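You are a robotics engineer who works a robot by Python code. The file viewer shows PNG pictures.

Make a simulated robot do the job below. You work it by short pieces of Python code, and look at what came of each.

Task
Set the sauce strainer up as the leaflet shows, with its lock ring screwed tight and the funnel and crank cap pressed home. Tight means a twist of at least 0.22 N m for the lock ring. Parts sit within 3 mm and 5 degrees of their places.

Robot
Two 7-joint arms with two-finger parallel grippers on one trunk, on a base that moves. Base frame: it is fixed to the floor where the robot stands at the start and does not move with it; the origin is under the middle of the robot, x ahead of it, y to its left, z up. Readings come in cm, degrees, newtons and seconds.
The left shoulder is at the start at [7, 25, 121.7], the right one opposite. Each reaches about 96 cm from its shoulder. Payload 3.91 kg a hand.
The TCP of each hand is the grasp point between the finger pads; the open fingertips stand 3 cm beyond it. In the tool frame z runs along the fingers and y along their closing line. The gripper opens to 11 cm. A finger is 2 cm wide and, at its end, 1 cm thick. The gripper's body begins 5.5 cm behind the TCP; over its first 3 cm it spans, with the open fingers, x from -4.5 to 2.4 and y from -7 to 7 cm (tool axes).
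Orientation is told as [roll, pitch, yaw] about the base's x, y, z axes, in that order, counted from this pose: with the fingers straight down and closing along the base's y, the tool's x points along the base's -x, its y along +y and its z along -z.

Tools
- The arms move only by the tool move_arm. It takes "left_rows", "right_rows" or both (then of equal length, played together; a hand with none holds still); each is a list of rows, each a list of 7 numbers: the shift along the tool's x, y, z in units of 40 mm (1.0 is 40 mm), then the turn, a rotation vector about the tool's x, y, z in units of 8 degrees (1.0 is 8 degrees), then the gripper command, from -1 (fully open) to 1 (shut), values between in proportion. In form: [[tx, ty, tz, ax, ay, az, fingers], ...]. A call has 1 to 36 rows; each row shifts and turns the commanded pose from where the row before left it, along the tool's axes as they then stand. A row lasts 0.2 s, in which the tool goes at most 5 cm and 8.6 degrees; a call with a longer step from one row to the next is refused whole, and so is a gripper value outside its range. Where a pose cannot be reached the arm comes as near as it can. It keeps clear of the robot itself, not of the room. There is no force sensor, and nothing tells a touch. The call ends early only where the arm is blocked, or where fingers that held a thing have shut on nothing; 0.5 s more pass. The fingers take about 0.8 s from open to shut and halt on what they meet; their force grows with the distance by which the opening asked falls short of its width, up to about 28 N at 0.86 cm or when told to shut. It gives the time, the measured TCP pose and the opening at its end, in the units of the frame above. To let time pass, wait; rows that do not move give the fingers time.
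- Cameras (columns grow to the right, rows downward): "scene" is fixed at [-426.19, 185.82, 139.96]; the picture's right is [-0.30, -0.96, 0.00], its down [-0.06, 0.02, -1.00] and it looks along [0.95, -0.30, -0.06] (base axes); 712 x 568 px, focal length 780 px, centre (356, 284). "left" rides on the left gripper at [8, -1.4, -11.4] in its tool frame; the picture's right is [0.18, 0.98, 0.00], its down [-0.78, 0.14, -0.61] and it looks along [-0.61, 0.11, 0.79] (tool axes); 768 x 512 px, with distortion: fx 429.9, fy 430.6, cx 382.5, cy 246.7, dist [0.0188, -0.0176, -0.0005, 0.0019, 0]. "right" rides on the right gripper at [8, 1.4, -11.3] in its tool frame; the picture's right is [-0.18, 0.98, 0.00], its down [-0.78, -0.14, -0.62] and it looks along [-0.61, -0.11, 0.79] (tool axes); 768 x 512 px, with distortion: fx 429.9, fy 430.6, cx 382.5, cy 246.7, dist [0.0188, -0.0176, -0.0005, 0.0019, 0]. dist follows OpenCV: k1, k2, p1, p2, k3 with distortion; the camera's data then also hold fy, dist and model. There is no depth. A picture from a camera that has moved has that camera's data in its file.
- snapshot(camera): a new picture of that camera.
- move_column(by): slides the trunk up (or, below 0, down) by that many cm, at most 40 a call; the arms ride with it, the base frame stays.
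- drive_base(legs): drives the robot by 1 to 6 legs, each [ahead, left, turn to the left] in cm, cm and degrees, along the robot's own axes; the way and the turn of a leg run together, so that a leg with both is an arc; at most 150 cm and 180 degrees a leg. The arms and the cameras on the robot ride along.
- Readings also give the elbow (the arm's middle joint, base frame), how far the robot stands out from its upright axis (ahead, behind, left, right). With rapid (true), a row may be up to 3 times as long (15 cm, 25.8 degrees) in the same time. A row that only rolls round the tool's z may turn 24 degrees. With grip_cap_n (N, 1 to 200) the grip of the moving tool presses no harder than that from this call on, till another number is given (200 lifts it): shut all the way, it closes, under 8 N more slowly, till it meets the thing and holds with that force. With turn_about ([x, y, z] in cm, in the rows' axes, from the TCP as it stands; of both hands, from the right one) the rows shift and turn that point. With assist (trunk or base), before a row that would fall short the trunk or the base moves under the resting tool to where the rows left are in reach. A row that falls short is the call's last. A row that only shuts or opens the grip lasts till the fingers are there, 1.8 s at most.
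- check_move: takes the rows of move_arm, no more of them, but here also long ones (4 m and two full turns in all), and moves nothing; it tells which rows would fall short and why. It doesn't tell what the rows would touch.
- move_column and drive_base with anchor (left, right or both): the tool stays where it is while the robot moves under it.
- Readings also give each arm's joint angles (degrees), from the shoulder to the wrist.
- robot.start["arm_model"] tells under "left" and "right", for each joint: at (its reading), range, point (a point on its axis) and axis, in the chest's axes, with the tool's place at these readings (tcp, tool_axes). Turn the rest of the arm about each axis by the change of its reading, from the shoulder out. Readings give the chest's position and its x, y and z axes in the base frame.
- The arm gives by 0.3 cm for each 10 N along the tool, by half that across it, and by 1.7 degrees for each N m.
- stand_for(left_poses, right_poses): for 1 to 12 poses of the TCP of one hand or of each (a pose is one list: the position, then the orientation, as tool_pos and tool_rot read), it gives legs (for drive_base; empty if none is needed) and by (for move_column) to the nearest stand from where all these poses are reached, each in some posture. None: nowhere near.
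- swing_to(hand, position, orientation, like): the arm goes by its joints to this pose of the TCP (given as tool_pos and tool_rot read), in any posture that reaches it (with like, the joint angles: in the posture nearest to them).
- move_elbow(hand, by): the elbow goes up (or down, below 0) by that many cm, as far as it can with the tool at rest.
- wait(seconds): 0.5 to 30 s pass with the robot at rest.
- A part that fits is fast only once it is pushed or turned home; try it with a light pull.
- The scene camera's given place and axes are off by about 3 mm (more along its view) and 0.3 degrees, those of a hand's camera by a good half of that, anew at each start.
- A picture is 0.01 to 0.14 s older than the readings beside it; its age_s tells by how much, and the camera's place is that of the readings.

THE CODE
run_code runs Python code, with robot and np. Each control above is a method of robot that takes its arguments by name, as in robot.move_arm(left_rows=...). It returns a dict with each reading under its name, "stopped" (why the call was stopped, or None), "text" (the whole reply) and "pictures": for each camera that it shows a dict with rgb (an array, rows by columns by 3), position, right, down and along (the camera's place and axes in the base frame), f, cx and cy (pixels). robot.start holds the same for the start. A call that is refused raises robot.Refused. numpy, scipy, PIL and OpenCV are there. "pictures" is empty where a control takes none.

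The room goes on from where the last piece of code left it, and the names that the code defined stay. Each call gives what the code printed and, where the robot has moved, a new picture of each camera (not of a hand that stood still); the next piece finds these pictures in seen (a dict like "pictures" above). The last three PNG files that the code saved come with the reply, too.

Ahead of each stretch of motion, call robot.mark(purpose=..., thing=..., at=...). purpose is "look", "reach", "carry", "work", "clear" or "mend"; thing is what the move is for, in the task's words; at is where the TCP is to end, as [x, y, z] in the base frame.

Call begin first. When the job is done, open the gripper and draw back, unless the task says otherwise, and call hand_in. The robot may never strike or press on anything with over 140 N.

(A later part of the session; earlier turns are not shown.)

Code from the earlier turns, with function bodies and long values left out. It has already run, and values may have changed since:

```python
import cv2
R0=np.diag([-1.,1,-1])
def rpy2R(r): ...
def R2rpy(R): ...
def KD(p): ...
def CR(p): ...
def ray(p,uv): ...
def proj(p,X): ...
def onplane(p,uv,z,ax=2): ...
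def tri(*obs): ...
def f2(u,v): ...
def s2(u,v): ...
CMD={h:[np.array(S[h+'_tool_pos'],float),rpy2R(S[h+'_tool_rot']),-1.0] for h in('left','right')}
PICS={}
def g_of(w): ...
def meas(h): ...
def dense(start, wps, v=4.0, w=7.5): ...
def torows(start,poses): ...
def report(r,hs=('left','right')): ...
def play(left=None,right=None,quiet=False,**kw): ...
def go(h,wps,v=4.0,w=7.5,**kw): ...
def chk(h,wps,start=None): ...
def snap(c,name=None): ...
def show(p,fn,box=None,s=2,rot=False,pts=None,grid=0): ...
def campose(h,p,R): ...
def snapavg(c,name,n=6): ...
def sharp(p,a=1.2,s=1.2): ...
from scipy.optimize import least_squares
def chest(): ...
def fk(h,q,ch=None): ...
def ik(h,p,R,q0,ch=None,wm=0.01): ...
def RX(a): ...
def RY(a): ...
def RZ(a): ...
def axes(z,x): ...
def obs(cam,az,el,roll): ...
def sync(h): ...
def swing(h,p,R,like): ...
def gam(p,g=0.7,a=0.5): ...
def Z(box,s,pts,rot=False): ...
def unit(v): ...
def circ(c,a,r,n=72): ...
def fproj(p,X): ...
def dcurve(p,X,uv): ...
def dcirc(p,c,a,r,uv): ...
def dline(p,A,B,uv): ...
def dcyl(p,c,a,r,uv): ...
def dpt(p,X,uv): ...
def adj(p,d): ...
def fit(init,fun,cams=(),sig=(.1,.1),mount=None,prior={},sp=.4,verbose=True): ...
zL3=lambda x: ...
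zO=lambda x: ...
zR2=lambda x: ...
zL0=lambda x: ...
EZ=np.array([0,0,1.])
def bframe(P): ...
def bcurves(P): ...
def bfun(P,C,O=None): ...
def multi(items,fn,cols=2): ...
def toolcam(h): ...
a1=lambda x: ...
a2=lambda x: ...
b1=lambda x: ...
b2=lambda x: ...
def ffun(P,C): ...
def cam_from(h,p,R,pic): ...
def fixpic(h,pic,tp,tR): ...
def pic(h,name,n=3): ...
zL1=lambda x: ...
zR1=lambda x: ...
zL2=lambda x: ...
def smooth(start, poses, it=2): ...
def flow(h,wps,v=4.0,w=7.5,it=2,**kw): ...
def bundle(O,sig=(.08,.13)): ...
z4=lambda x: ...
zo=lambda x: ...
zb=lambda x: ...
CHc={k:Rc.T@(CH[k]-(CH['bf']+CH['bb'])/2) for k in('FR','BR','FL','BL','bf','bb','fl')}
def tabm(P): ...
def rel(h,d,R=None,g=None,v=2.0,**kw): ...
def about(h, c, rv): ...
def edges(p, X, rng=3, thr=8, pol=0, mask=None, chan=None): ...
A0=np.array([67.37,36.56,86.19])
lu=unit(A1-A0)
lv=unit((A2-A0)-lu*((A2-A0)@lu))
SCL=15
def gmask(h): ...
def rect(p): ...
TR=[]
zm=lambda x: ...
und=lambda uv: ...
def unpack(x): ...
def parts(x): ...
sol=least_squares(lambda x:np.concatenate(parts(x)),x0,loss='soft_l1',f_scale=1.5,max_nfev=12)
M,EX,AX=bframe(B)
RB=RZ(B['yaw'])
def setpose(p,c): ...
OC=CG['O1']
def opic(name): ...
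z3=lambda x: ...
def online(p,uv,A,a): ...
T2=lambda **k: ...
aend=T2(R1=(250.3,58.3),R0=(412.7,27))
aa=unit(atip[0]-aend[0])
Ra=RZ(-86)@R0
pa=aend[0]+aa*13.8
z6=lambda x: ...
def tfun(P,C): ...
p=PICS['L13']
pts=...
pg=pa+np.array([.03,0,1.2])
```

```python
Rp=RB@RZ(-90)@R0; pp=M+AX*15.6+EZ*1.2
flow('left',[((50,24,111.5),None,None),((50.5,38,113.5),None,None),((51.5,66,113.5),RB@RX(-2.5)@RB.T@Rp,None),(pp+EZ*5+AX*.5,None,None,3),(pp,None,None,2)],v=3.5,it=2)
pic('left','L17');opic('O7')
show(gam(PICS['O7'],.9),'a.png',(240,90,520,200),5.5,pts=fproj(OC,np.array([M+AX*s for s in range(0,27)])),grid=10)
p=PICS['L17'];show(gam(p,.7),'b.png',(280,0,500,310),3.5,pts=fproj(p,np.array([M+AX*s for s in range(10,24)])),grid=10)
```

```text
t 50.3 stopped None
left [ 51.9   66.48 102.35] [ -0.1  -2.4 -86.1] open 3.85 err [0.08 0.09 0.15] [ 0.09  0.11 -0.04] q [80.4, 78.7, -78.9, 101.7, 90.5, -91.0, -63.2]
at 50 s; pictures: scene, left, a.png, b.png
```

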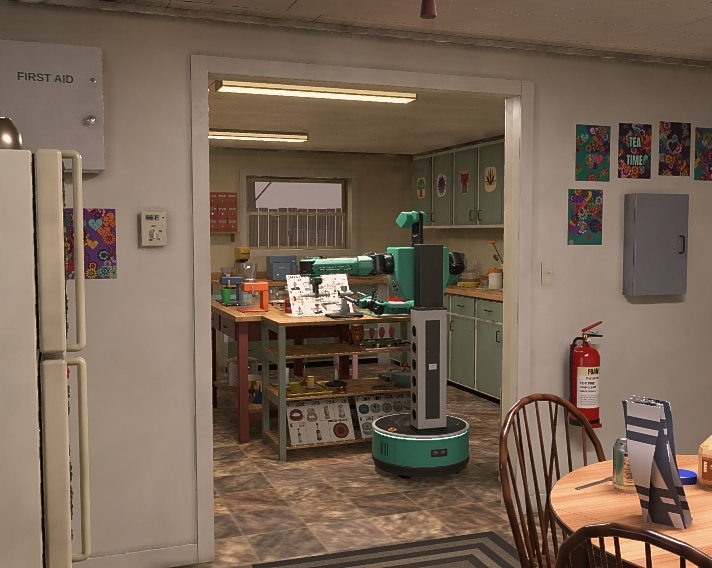

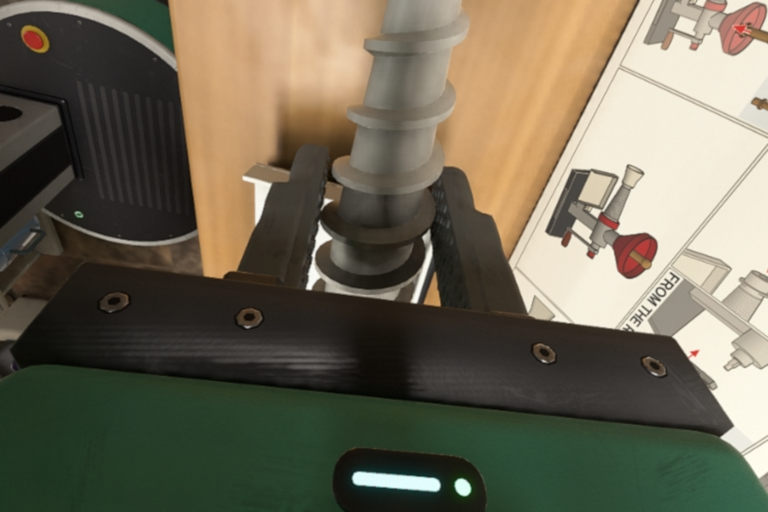

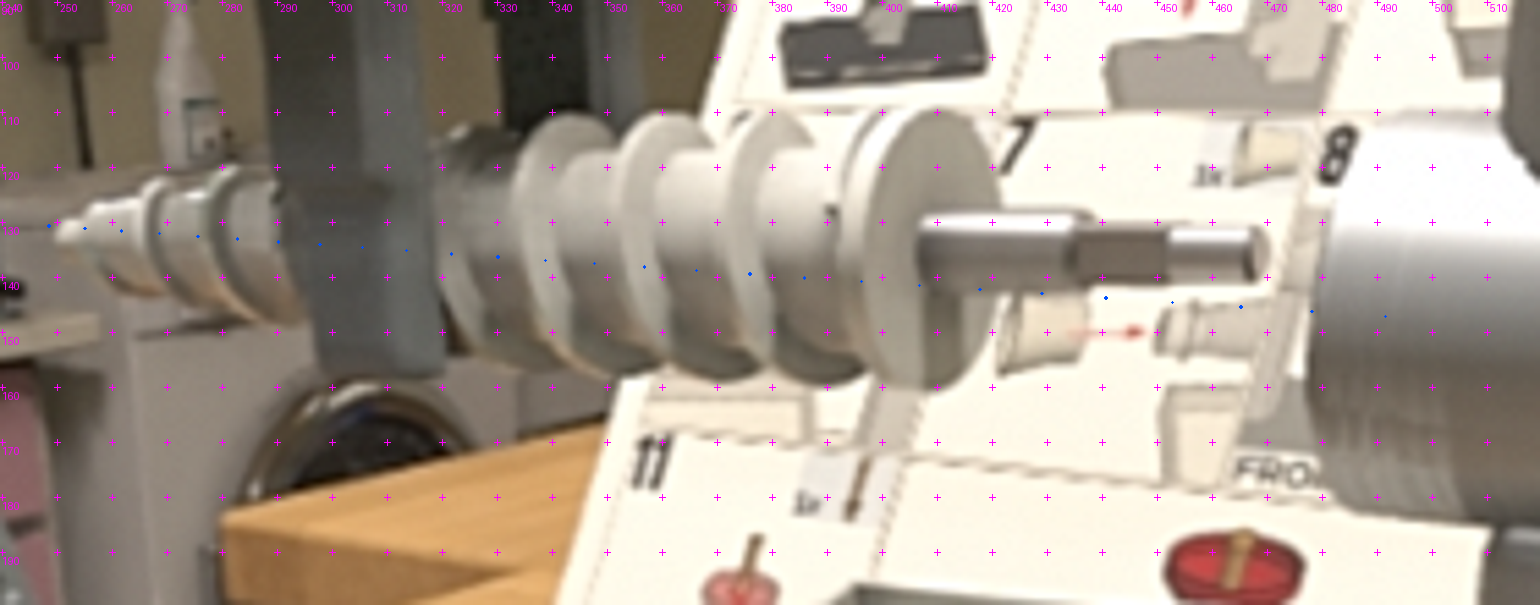

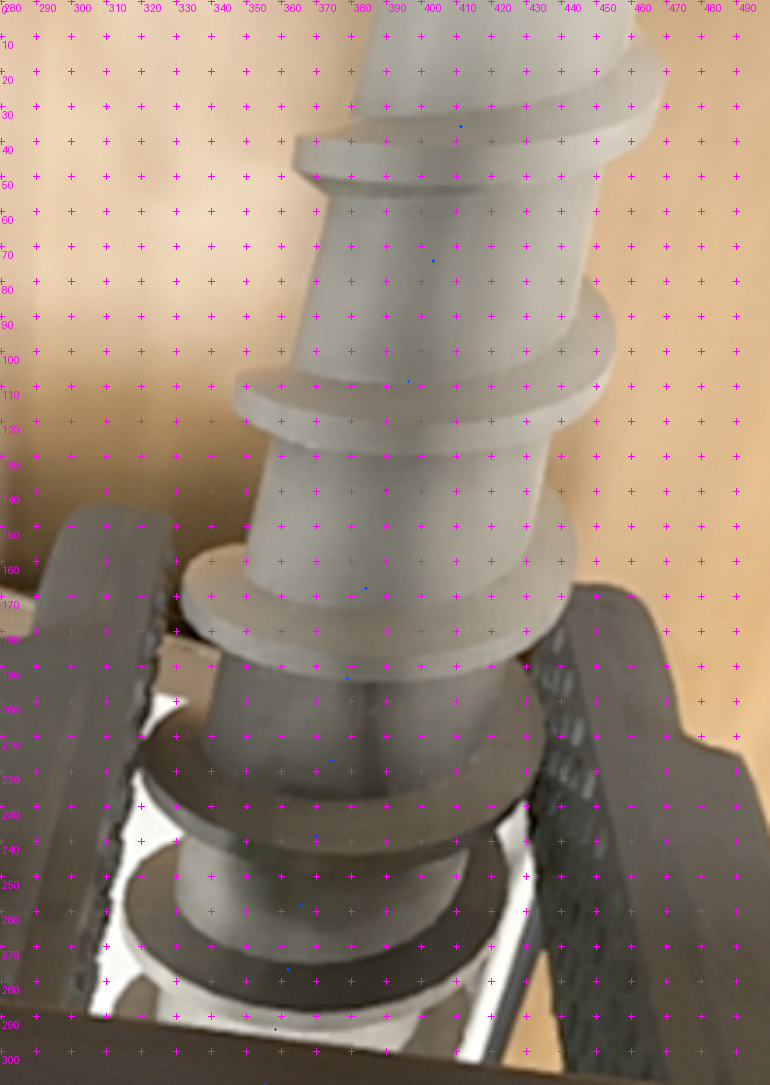

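```python
x=sol.x; ln=unit(np.cross(lu,lv)+x[15]*.01*lu+x[16]*.01*lv); lo=A0+20*lu+15*lv+ln*x[17]
lu=unit(lu-ln*(lu@ln)); lv=np.cross(ln,lu); A0=lo-20*lu-15*lv
REF=[cv2.GaussianBlur(rect(PICS[k])[0],(0,0),.8) for k in('L1','L2','L3')]
def leaf(p):
    J,uv=rect(p); J=cv2.GaussianBlur(J,(0,0),1.0); X=[];U=[];h=13;s=10
    for c,o in TR:
        x,y=(c*SCL).round().astype(int); u=uv[y,x]
        if not(8<u[0]<760 and 8<u[1]<400): continue
        for I in REF:
            m=cv2.matchTemplate(J[y-h-s:y+h+s+1,x-h-s:x+h+s+1],I[y-h:y+h+1,x-h:x+h+1],cv2.TM_CCOEFF_NORMED); j,i=np.unravel_index(m.argmax(),m.shape)
            if m[j,i]>.9 and 0<i<2*s and 0<j<2*s:
                dx=.5*(m[j,i-1]-m[j,i+1])/(m[j,i-1]-2*m[j,i]+m[j,i+1]); dy=.5*(m[j-1,i]-m[j+1,i])/(m[j-1,i]-2*m[j,i]+m[j+1,i])
                X.append(A0+lu*x/SCL+lv*y/SCL); U.append(fproj(p,A0+lu*(x+i-s+dx)/SCL+lv*(y+j-s+dy)/SCL)[0]); break
    return np.array(X).reshape(-1,3),np.array(U).reshape(-1,2)
def locate(name,sig=(.08,.08)):
    X,U=leaf(PICS[name]); PICS[name]['leaf']=(X,U)
    if len(X)<4: print(name,'no leaflet'); return PICS[name]
    f=lambda d:np.r_[dpt(adj(PICS[name],d),X,U)/(.3*max(1,np.sqrt(len(X)/10))),d/np.repeat(sig,3)]
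    s=least_squares(f,np.zeros(6),loss='soft_l1'); q=adj(PICS[name],s.x)
    print(name,len(X),'shift',RB.T@(q['position']-PICS[name]['position']),s.x[3:],'rms',np.sqrt(np.mean(dpt(q,X,U)**2)).round(2)); return setpose(PICS[name],q)
locate('L17');locate('O7')
def axm(P):
    a=RB@unit([-np.tan(np.radians(P['yaw'])),1,np.tan(np.radians(P['pit']))]); return M+RB@np.array([P['x'],P['y'],P['z']]),a
def drev(p,c,a,rf,uv):
    out=[]
    for x in uv:
        o,d=ray(p,x); n=unit(np.cross(d,a)); t=np.linalg.lstsq(np.c_[a,-d],o-c,rcond=None)[0]; out.append((abs((c-o)@n)-rf(t[0]))*p['f']/t[1])
    return np.array(out)
z7=lambda x:Z((240,90),5.5,x); z17=lambda x:Z((280,0),3.5,x)
core=z17([(370,20),(355,100),(325,220),(298,350),(270,450),(250,540),(215,680),(180,860),(631,40),(601,180),(582,290),(548,440),(536,520),(505,670),(467,870)])
def afun(P,C):
    c,a=axm(P);O=PICS['O7'];L=PICS['L17']
    return [dpt(O,c,z7((1259,254))),dpt(O,c+a*P['len'],z7((60,234))),dcirc(O,c+a*P['sd'],a,P['rd'],z7([(935,108),(975,130),(997,190),(990,320),(965,375),(930,392),(885,355),(863,260),(880,165)])),
     dcyl(O,c,a,P['rs'],z7([(1020,212),(1060,212),(1010,292),(1060,293)])),dcyl(O,c,a,P['rt'],z7([(1190,226),(1240,226),(1190,282),(1240,283)])),
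     drev(L,c,a,lambda s:P['r0']-P['k']*max(0,s-12),core)]
AP,_=fit(dict(x=0,y=1.8,z=.7,yaw=0,pit=-2,len=24,sd=5,rd=1.95,rs=.55,rt=.37,r0=1.45,k=.07),afun)
```

```text
L17 32 shift [ 0.02 -0.11 -0.06] [-0.   -0.    0.01] rms 0.2
O7 91 shift [ 0.01  0.   -0.01] [-0.   -0.01  0.01] rms 0.12
x=0.06±0.03; y=1.82±0.03; z=0.65±0.01; yaw=-0.31±0.09; pit=-2.02±0.11; len=24.14±0.08; sd=4.96±0.04; rd=1.96±0.02; rs=0.54±0.02; rt=0.36±0.02; r0=1.49±0.01; k=0.07±0.00
rms [0.21, 0.19, 0.28, 0.03, 0.11, 0.47]
at 50 s; pictures: none, as the robot has not moved
```

```python
def align(h,P,ynew,k=1.0):
    c,a=axm(P); p1,R1=about(h,c,(-P['pit']*k,0,-P['yaw']*k)); return p1+RB@np.array([-P['x'],ynew-P['y'],-P['z']]),R1
p1,R1=align('left',AP,0.3); p2,_=align('left',AP,-4.0)
go('left',[(p1,R1,None,1.5),(p2,None,None,1.5)])
pic('left','L18');opic('O8');locate('L18');locate('O8')
show(gam(PICS['O8'],.9),'a.png',(270,90,520,200),6,pts=fproj(OC,np.r_[[M+AX*s for s in (20.14,)],circ(M+AX*.96,AX,1.96,36)]),grid=0)
p=PICS['L18'];show(gam(p,.7),'b.png',(280,0,500,310),3.5,pts=core,grid=0)
```

```text
t 51.8 stopped None
left [ 52.01  60.76 102.12] [  0.   -0.5 -85.7] open 3.85 err [-0.08  0.21  0.09] [-0.02  0.    0.05] q [82.4, 74.7, -81.4, 107.1, 88.7, -91.4, -53.3]
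L18 36 shift [ 0.05 -0.08  0.02] [-0.04  0.01  0.02] rms 0.21
O8 74 shift [ 0.02 -0.01 -0.02] [-0.01  0.    0.02] rms 0.13
at 52 s; pictures: scene, left, a.png, b.png
```

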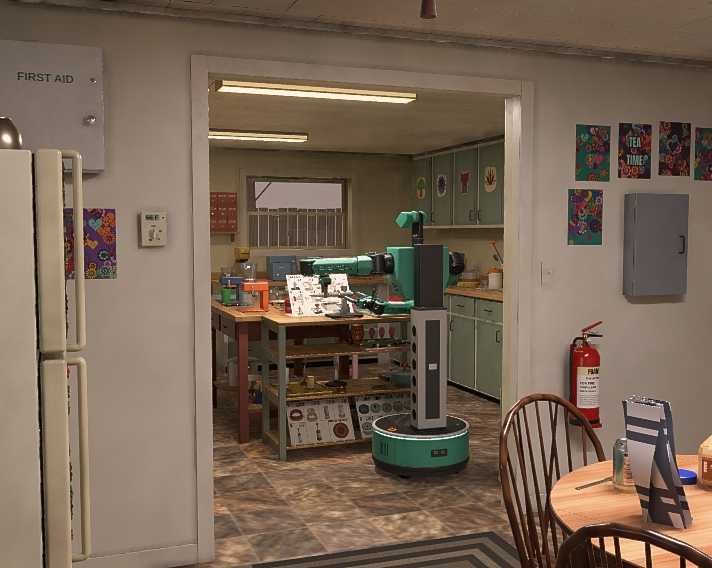

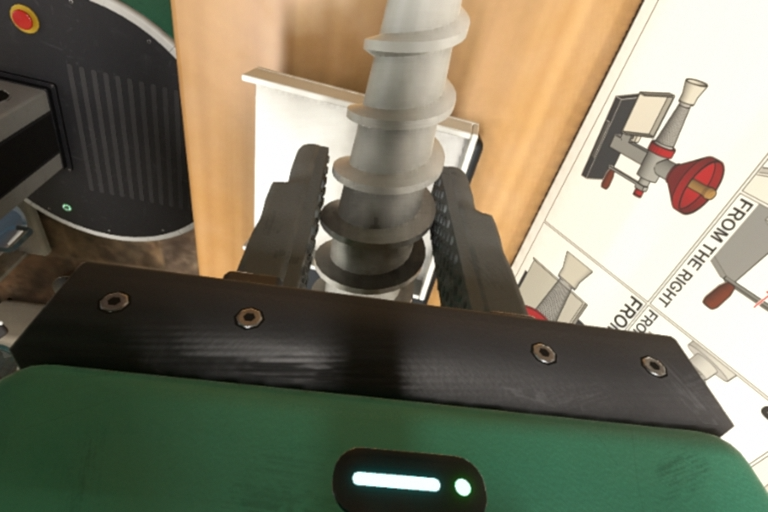

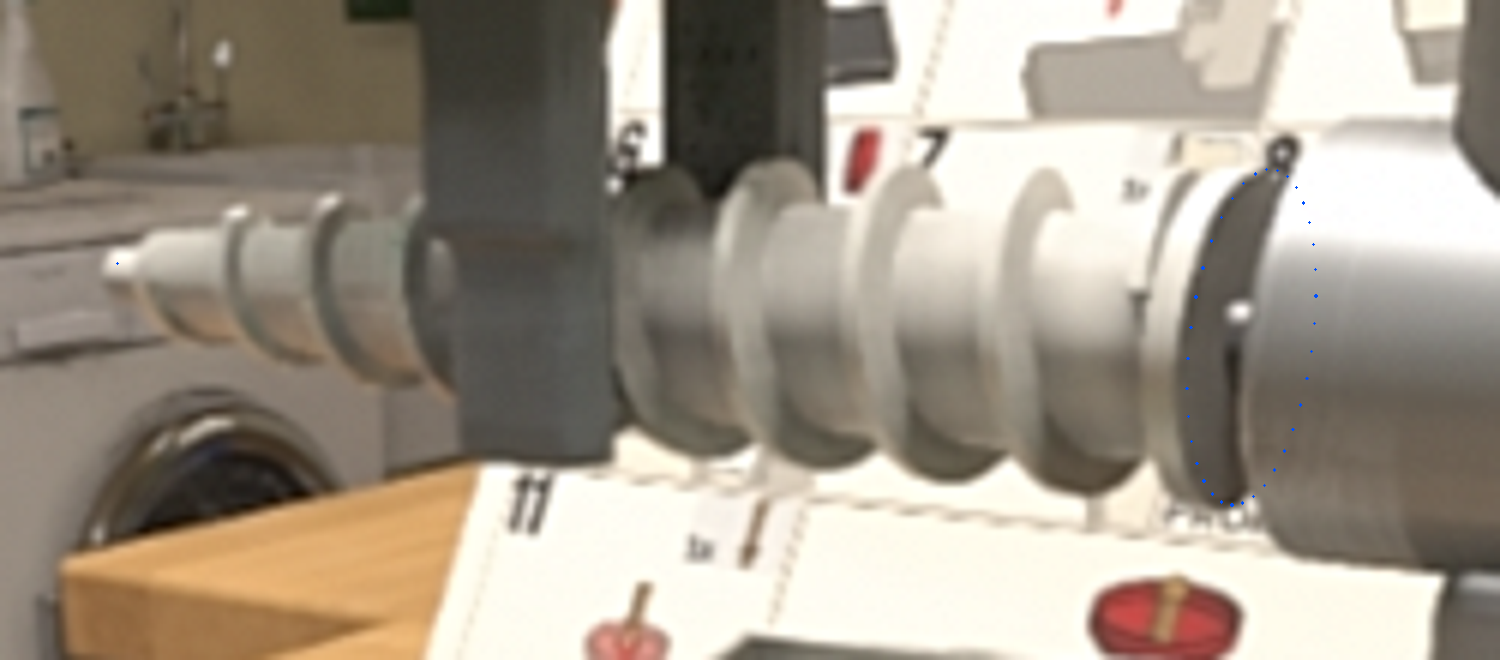

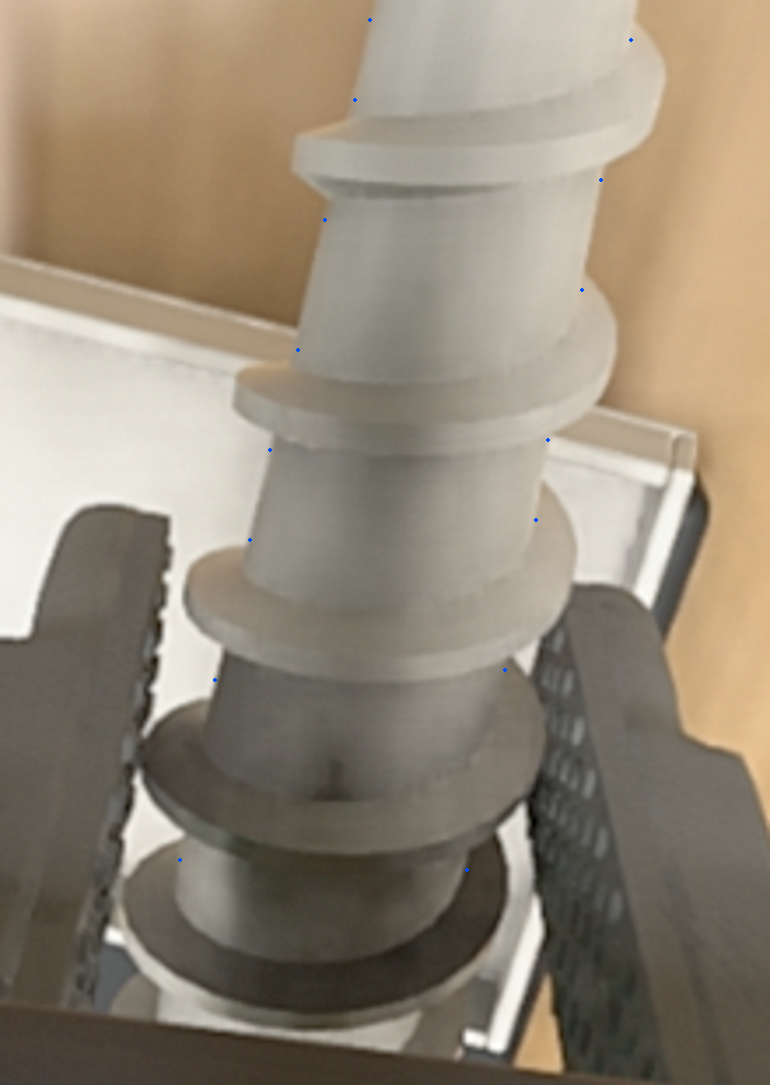

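```python
rel('left',(0,-2.5,0),v=.7)
d=RB.T@(meas('left')[0]-CMD['left'][0])
if d[1]<.35: rel('left',(0,-4.5,0),v=.7)
pic('left','L19');opic('O9')
show(gam(PICS['O9'],.9),'a.png',(320,70,720,210),4,pts=fproj(OC,np.array([M+AX*s for s in (13.14,-11,-12)])),grid=0)
```

```text
t 53.0 stopped None
left [ 52.32  58.18 102.13] [ -0.1  -0.7 -85.6] open 3.85 err [0.05 0.13 0.1 ] [-0.23  0.09  0.15] q [82.1, 72.5, -81.1, 108.6, 88.5, -91.6, -49.7]
t 54.7 stopped None
left [ 52.71  53.56 102.25] [  0.   -0.5 -85.7] open 3.85 err [ 0.13 -0.    0.22] [-0.02  0.    0.05] q [81.8, 68.1, -80.5, 110.9, 88.0, -92.5, -43.2]
at 55 s; pictures: scene, left, a.png
```

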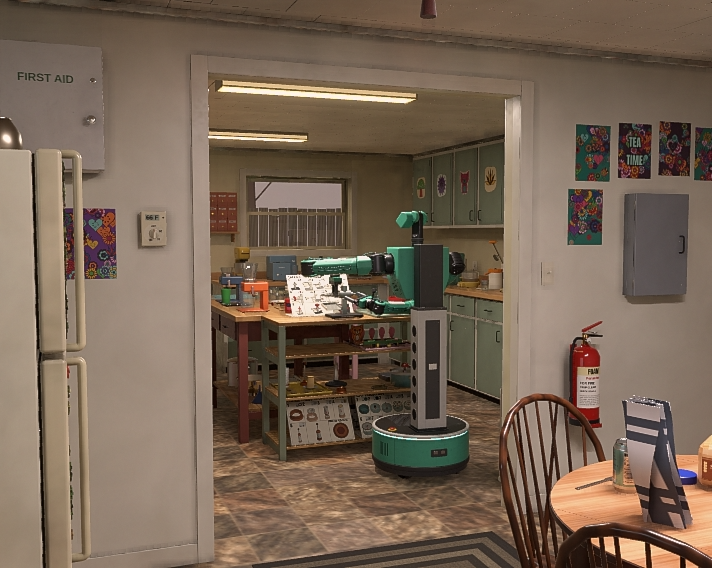

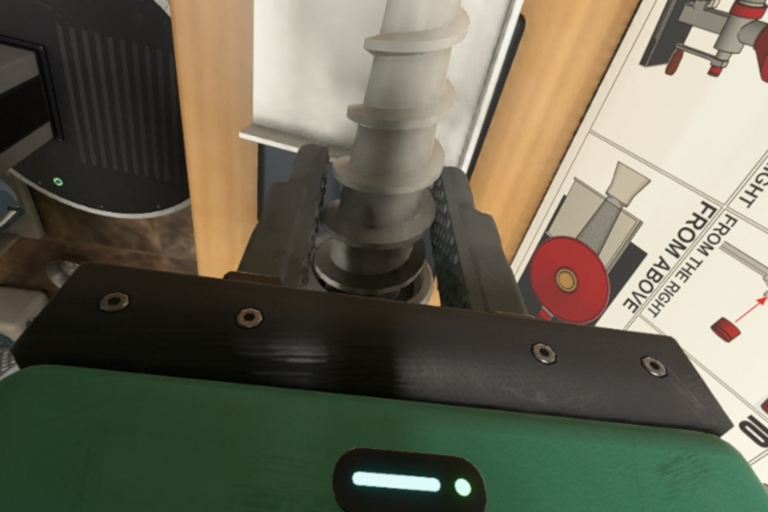

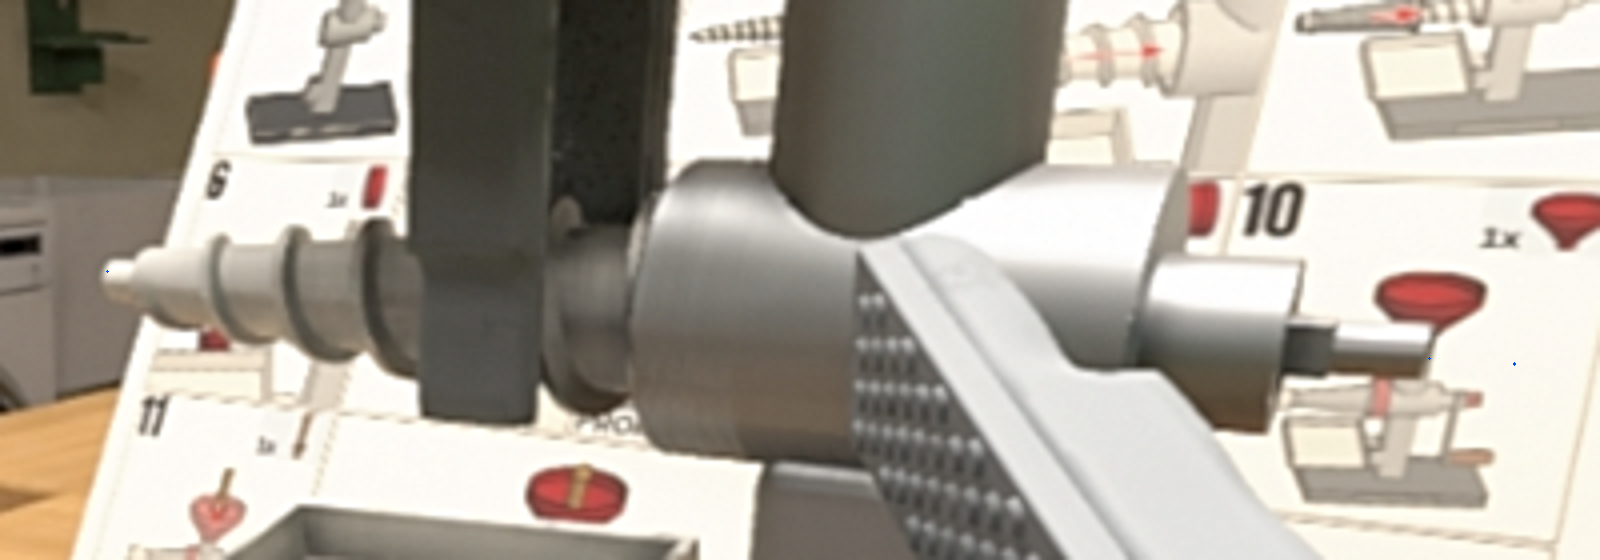

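```python
rel('left',(0,-1.25,0.03),v=.45)
pic('left','L20');opic('O10')
show(gam(PICS['O10'],.9),'a.png',(320,70,720,210),4,pts=fproj(OC,np.array([M+AX*s for s in (11.89,-11,-12,-12.25)])),grid=0)
def shift(a,b,box):
    f=lambda j:cv2.cvtColor(PICS[j]['rgb'],cv2.COLOR_RGB2GRAY)[box[1]:box[3],box[0]:box[2]].astype(np.float32)
    W=np.eye(2,3,dtype=np.float32); cc,W=cv2.findTransformECC(f(a),f(b),W,cv2.MOTION_TRANSLATION); return W[:,2],round(cc,3)
print(shift('O9','O10',(560,50,600,110)),shift('O9','O10',(650,20,740,100)))
```

```text
t 55.6 stopped None
left [ 52.78  52.8  102.24] [  0.   -0.5 -85.7] open 3.85 err [0.12 0.48 0.18] [-0.02  0.    0.05] q [81.8, 66.9, -80.3, 111.1, 87.8, -92.8, -41.8]
(array([ 2.74, -0.  ], dtype=float32), 0.998) (array([2.11, 0.19], dtype=float32), 0.987)
at 56 s; pictures: scene, left, a.png
```

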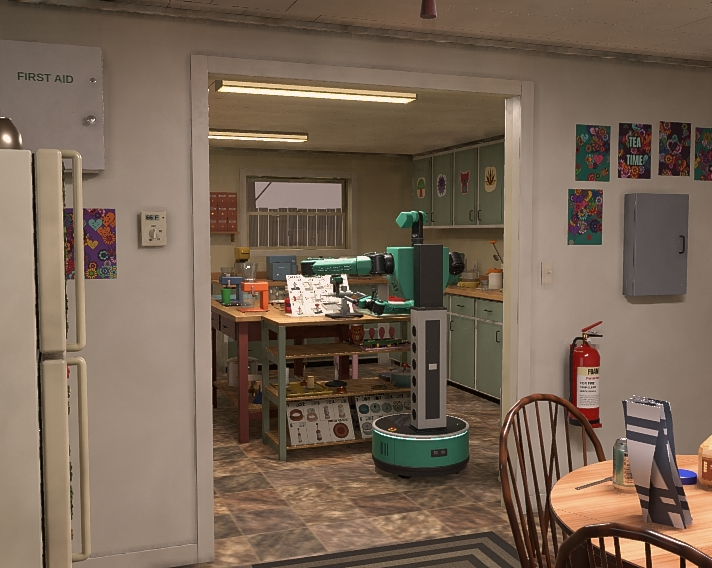

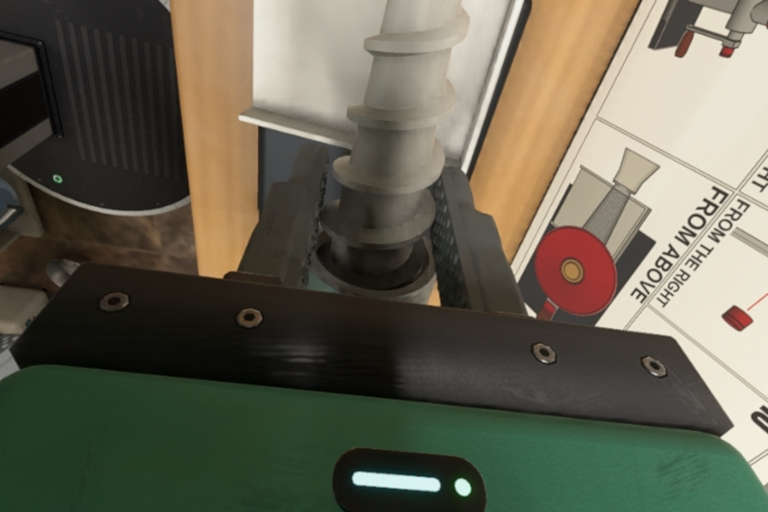

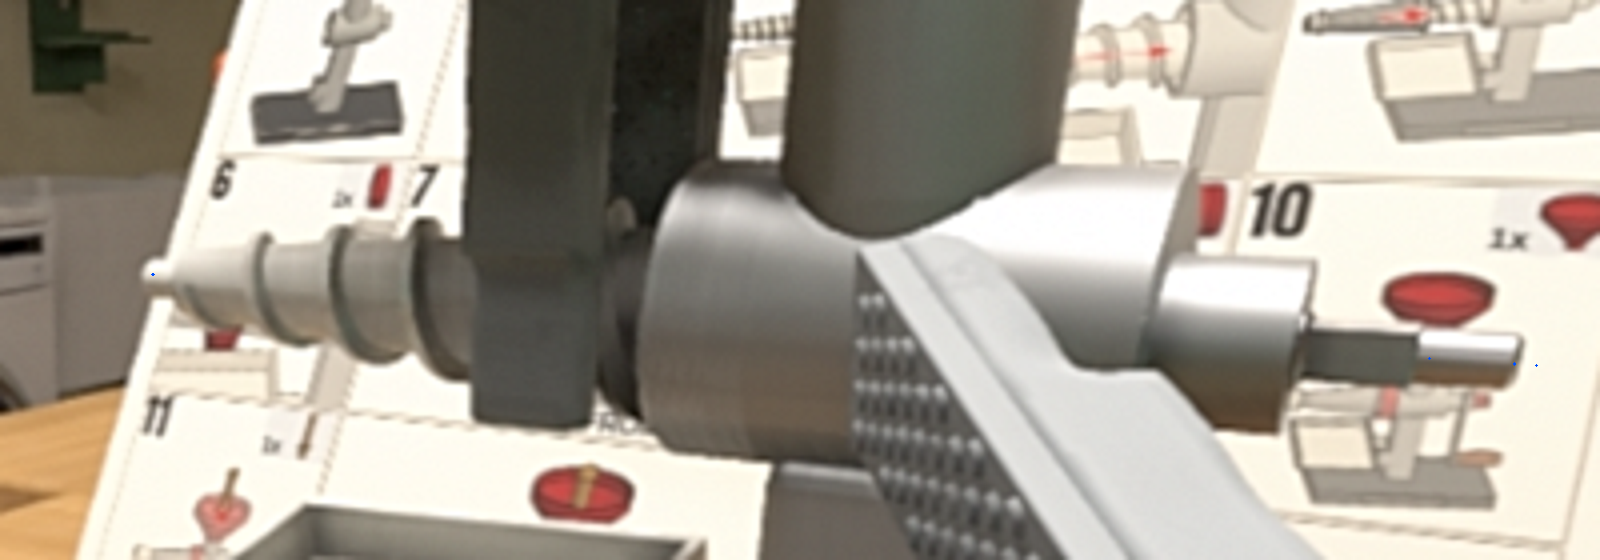

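```python
robot.mark(purpose='clear',thing='spiral',at=(CMD['left'][0]+AX*.4).tolist())
go('left',[(CMD['left'][0]+AX*.4,None,None),(None,None,g_of(7))])
pic('left','L21');opic('O11');locate('O11');locate('L21')
show(gam(PICS['O11'],.9),'a.png',(320,70,720,210),4,pts=fproj(PICS['O11'],np.array([M+AX*s for s in (12.2,-11.9)])),grid=0)
def crop_at(k,X,half,s,pts=None,g=.9,grid=10):
    u=fproj(PICS[k],X)[0].round().astype(int); box=(int(u[0]-half),int(u[1]-half),int(u[0]+half),int(u[1]+half)); print(k,box)
    return (gam(PICS[k],g),box,s,None if pts is None else fproj(PICS[k],pts),grid)
gc=T2(L0=f2(1120,793),R0=f2(171,939),R1=zR1((401,680)),R2=(422,215)); print(gc)
RED=(1,-.7,-.3)
def fitring(cams,c0,ro,ri,masks={},chan=RED,rng=(3,1.5)):
    P=dict(x=c0[0],y=c0[1],z=c0[2],ro=ro,ri=ri,tx=0,ty=0)
    for rg in rng:
        g=lambda P:(np.array([P['x'],P['y'],P['z']]),unit([np.radians(P['tx']),np.radians(P['ty']),1]))
        c,a=g(P); O=[]
        for k in cams:
            v=PICS[k]['position']-c; v[2]=0; v=unit(v)
            for r,sg,pol in(('ro',-1,-1),('ri',1,1)):
                X=circ(c,a,P[r],48); E=edges(PICS[k],X,rg,5,pol,masks.get(k),chan)
                keep=[sg*unit(onplane(PICS[k],e,c[2])-c)@v>-.05 for e in E]
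                if sum(keep): O.append((k,r,E[keep]))
        P,C=fit(P,lambda P,C:[dcirc(PICS[k],*g(P),P[r],E) for k,r,E in O])
    return P
GP=fitring(['L0','R0','R1','R2'],gc[0],2.5,2.0,{'L0':lambda u,v:v<122})
rc=T2(L0=f2(1309,802),R0=f2(397,879),R1=zR1((713,595)),L13=(531,112)); print(rc)
RP=fitring(['L0','R0','R1','R2','L13'],rc[0],3,2.3,chan=(1,-.3,-.3))
c=np.array([GP[k] for k in 'xyz']); pts=np.r_[circ(c,EZ,GP['ro'],36),circ(c,EZ,GP['ri'],36)]
multi([crop_at(k,c,42,6,pts,grid=0) for k in('L0','R0','R1','R2')],'b.png')
c=np.array([RP[k] for k in 'xyz']); pts=np.r_[circ(c,EZ,RP['ro'],36),circ(c,EZ,RP['ri'],36),circ([c[0],c[1],86.6],EZ,RP['ro'],36)]
multi([crop_at(k,c,h,252/h,pts,grid=0) for k,h in(('L13',63),('R0',42),('R1',36),('R2',36))],'c.png')
```

```text
t 56.6 stopped None
left [ 52.73  52.65 102.01] [ -0.1  -0.5 -85.7] open 6.96 err [ 0.1  -0.07 -0.05] [-0.03  0.1   0.05] q [81.6, 67.2, -80.3, 111.1, 87.9, -92.7, -42.1]
O11 50 shift [ 0.02 -0.01 -0.01] [ 0.01 -0.01  0.  ] rms 0.27
L21 27 shift [-0.02 -0.02  0.03] [-0.   -0.03  0.03] rms 0.19
(array([56.82, 22.97, 87.45]), [0.16, 0.1, 0.16, 0.15])
x=57.00±0.01; y=22.97±0.01; z=87.54±0.02; ro=2.56±0.01; ri=2.06±0.01; tx=-0.42±0.39; ty=-0.27±0.33
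rms [0.11, 0.3, 0.22, 0.24, 0.17, 0.2, 0.23, 0.3]
x=57.00±0.01; y=22.97±0.01; z=87.54±0.02; ro=2.56±0.01; ri=2.06±0.01; tx=-0.68±0.38; ty=-0.14±0.33
rms [0.13, 0.29, 0.24, 0.24, 0.22, 0.19, 0.19, 0.28]
(array([57.71, 12.32, 88.15]), [0.12, 0.1, 0.07, 0.19])
x=57.74±0.01; y=12.28±0.00; z=88.35±0.01; ro=3.00±0.01; ri=2.33±0.01; tx=-0.34±0.25; ty=0.17±0.22
rms [0.23, 0.29, 0.13, 0.27, 0.19, 0.3, 0.3, 0.34, 0.24, 0.48]
x=57.73±0.01; y=12.27±0.00; z=88.35±0.01; ro=2.99±0.01; ri=2.33±0.01; tx=-0.44±0.25; ty=0.13±0.22
rms [0.26, 0.25, 0.12, 0.24, 0.17, 0.34, 0.27, 0.36, 0.25, 0.45]
L0 (166, 76, 250, 160)
R0 (640, 1, 724, 85)
R1 (474, 31, 558, 115)
R2 (380, 176, 464, 260)
L13 (467, 54, 593, 180)
R0 (527, 32, 611, 116)
R1 (376, 66, 448, 138)
R2 (304, 221, 376, 293)
at 57 s; pictures: scene, left, a.png, b.png, c.png
```

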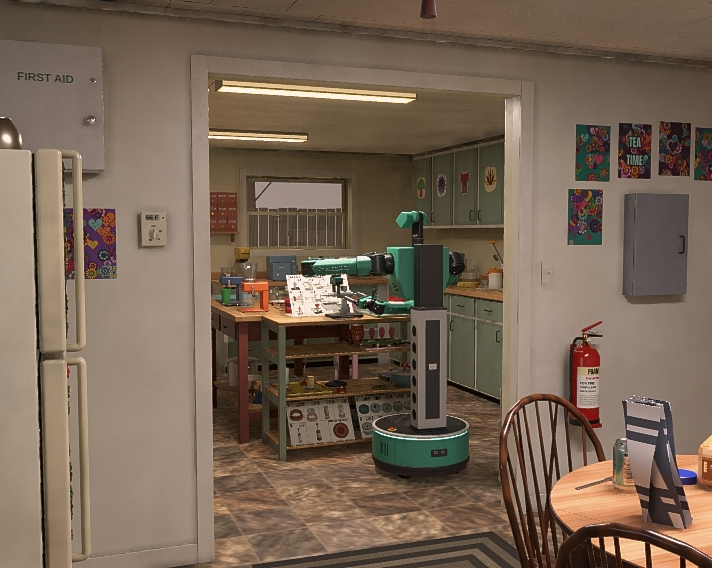

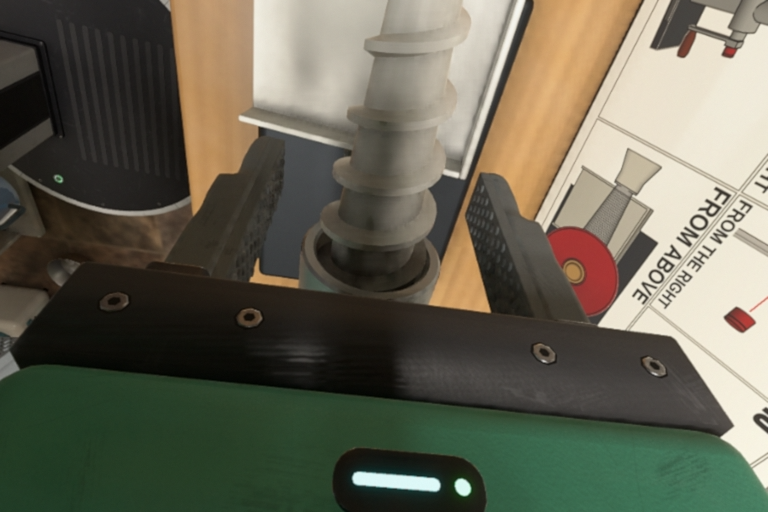

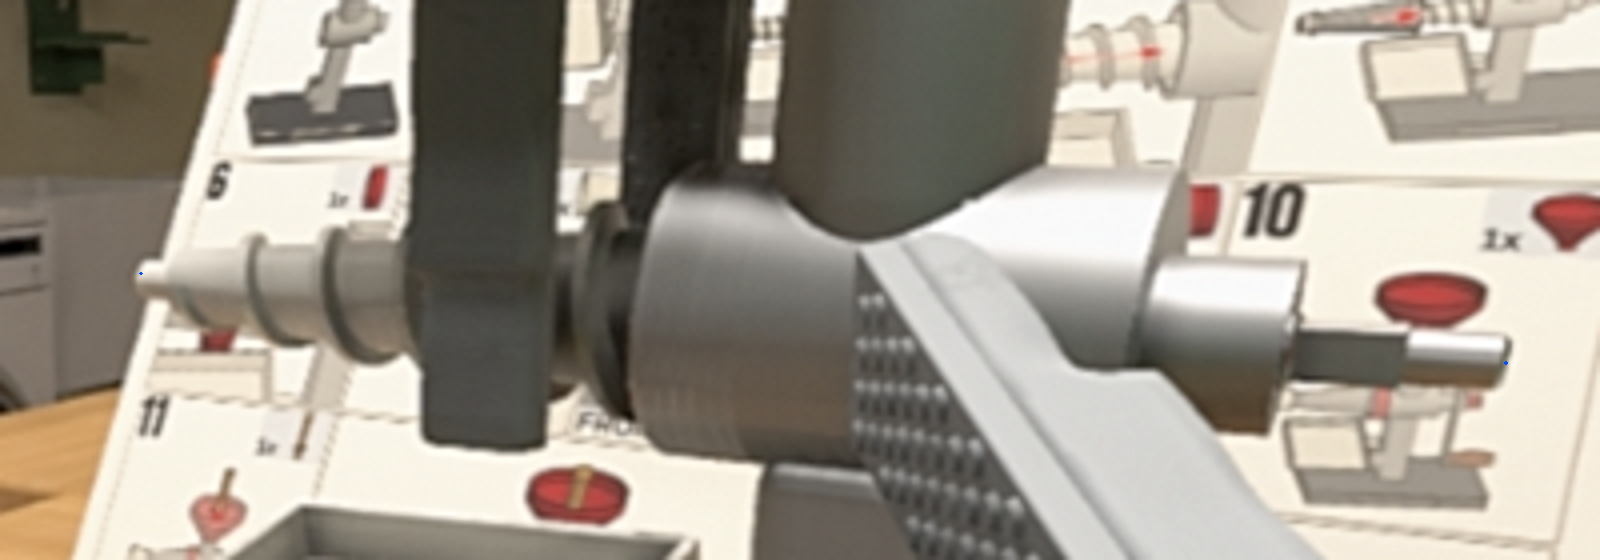

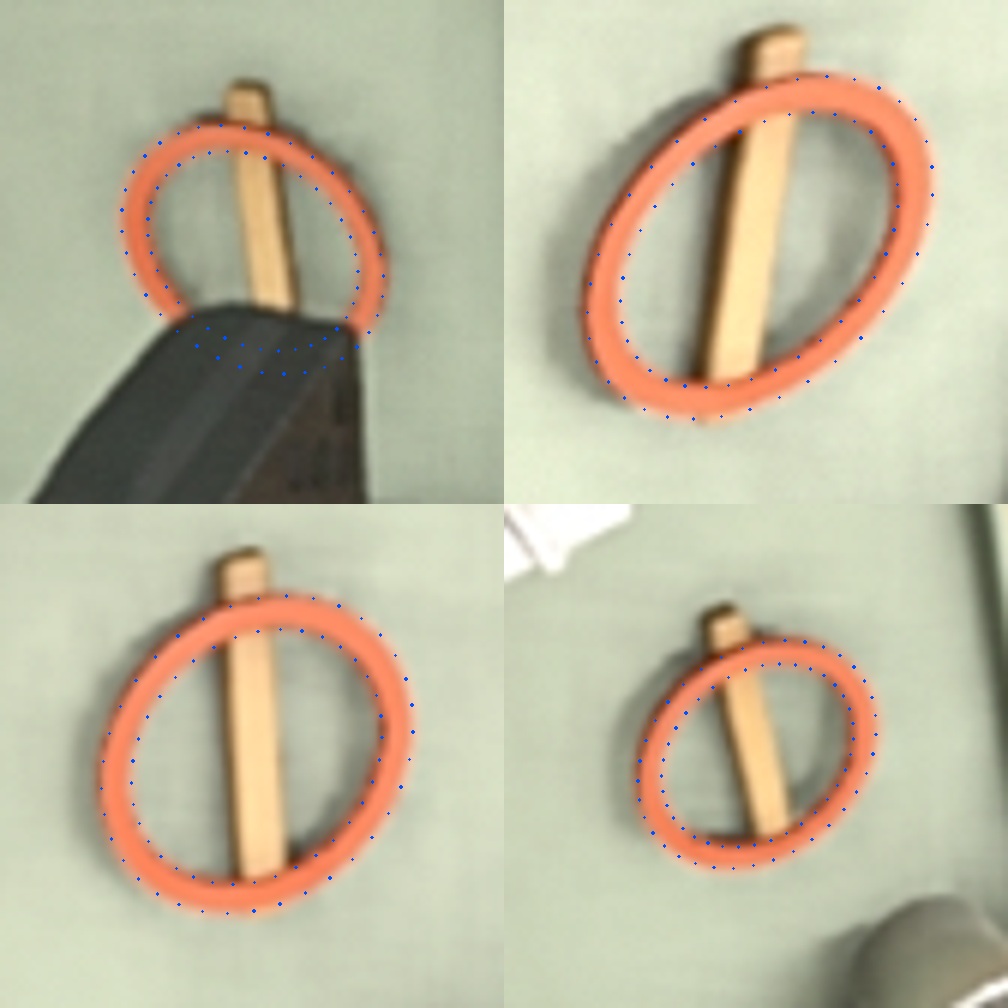

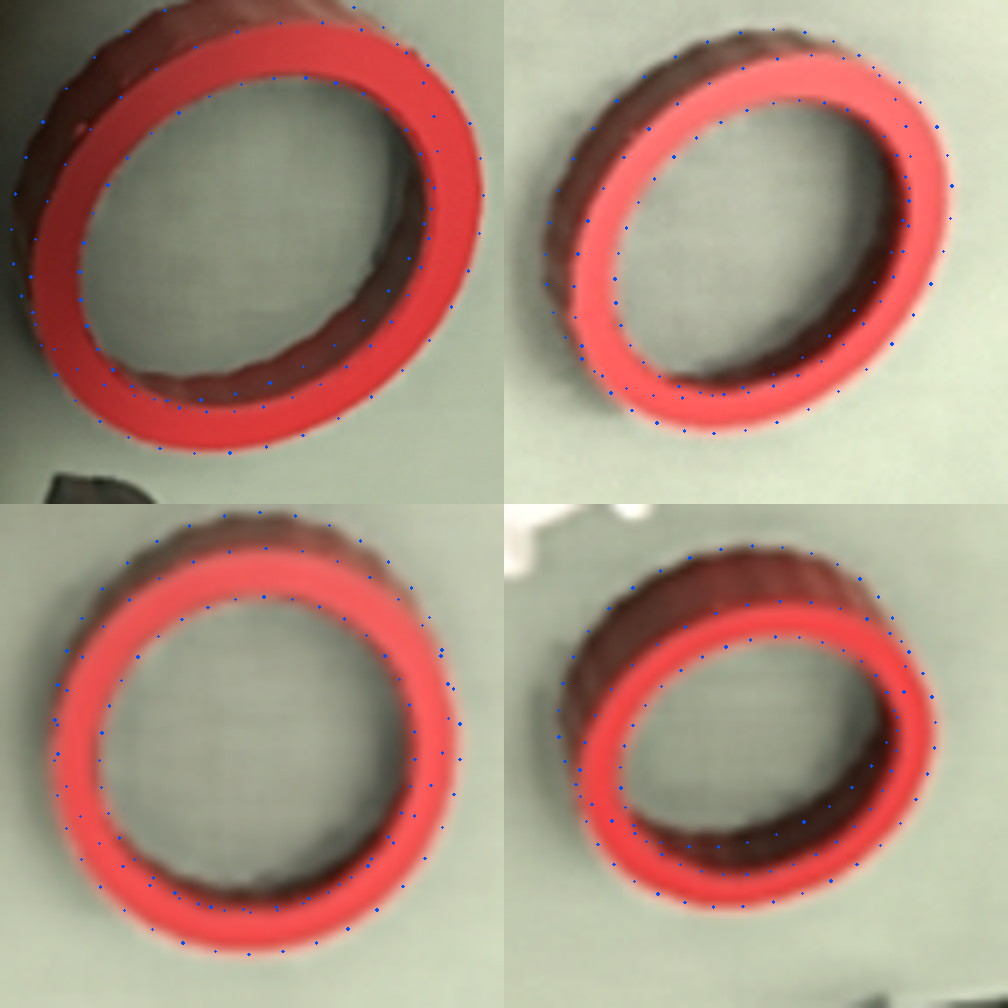

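```python
def toolpts(name,X): p=PICS[name]; return p['tp']+np.array(X,float)@p['tR'].T
box=[(x,y,z) for x in(-4.5,2.4) for y in(-7,7) for z in(-5.5,-8.5)]+[(8,-1.4,-11.3)]
show(gam(PICS['O5'],.7),'a.png',(100,0,520,220),3.5,pts=fproj(OC,toolpts('L12',box)),grid=20)
show(gam(PICS['O7'],.7),'b.png',(100,0,520,220),3.5,pts=fproj(OC,toolpts('L17',box)),grid=20)
p=snapavg('scene','S1'); show(sharp(p),'c.png',(290,235,390,325),10,pts=fproj(p,toolpts('L21',box)))
```

```text
at 57 s; pictures: a.png, b.png, c.png
```

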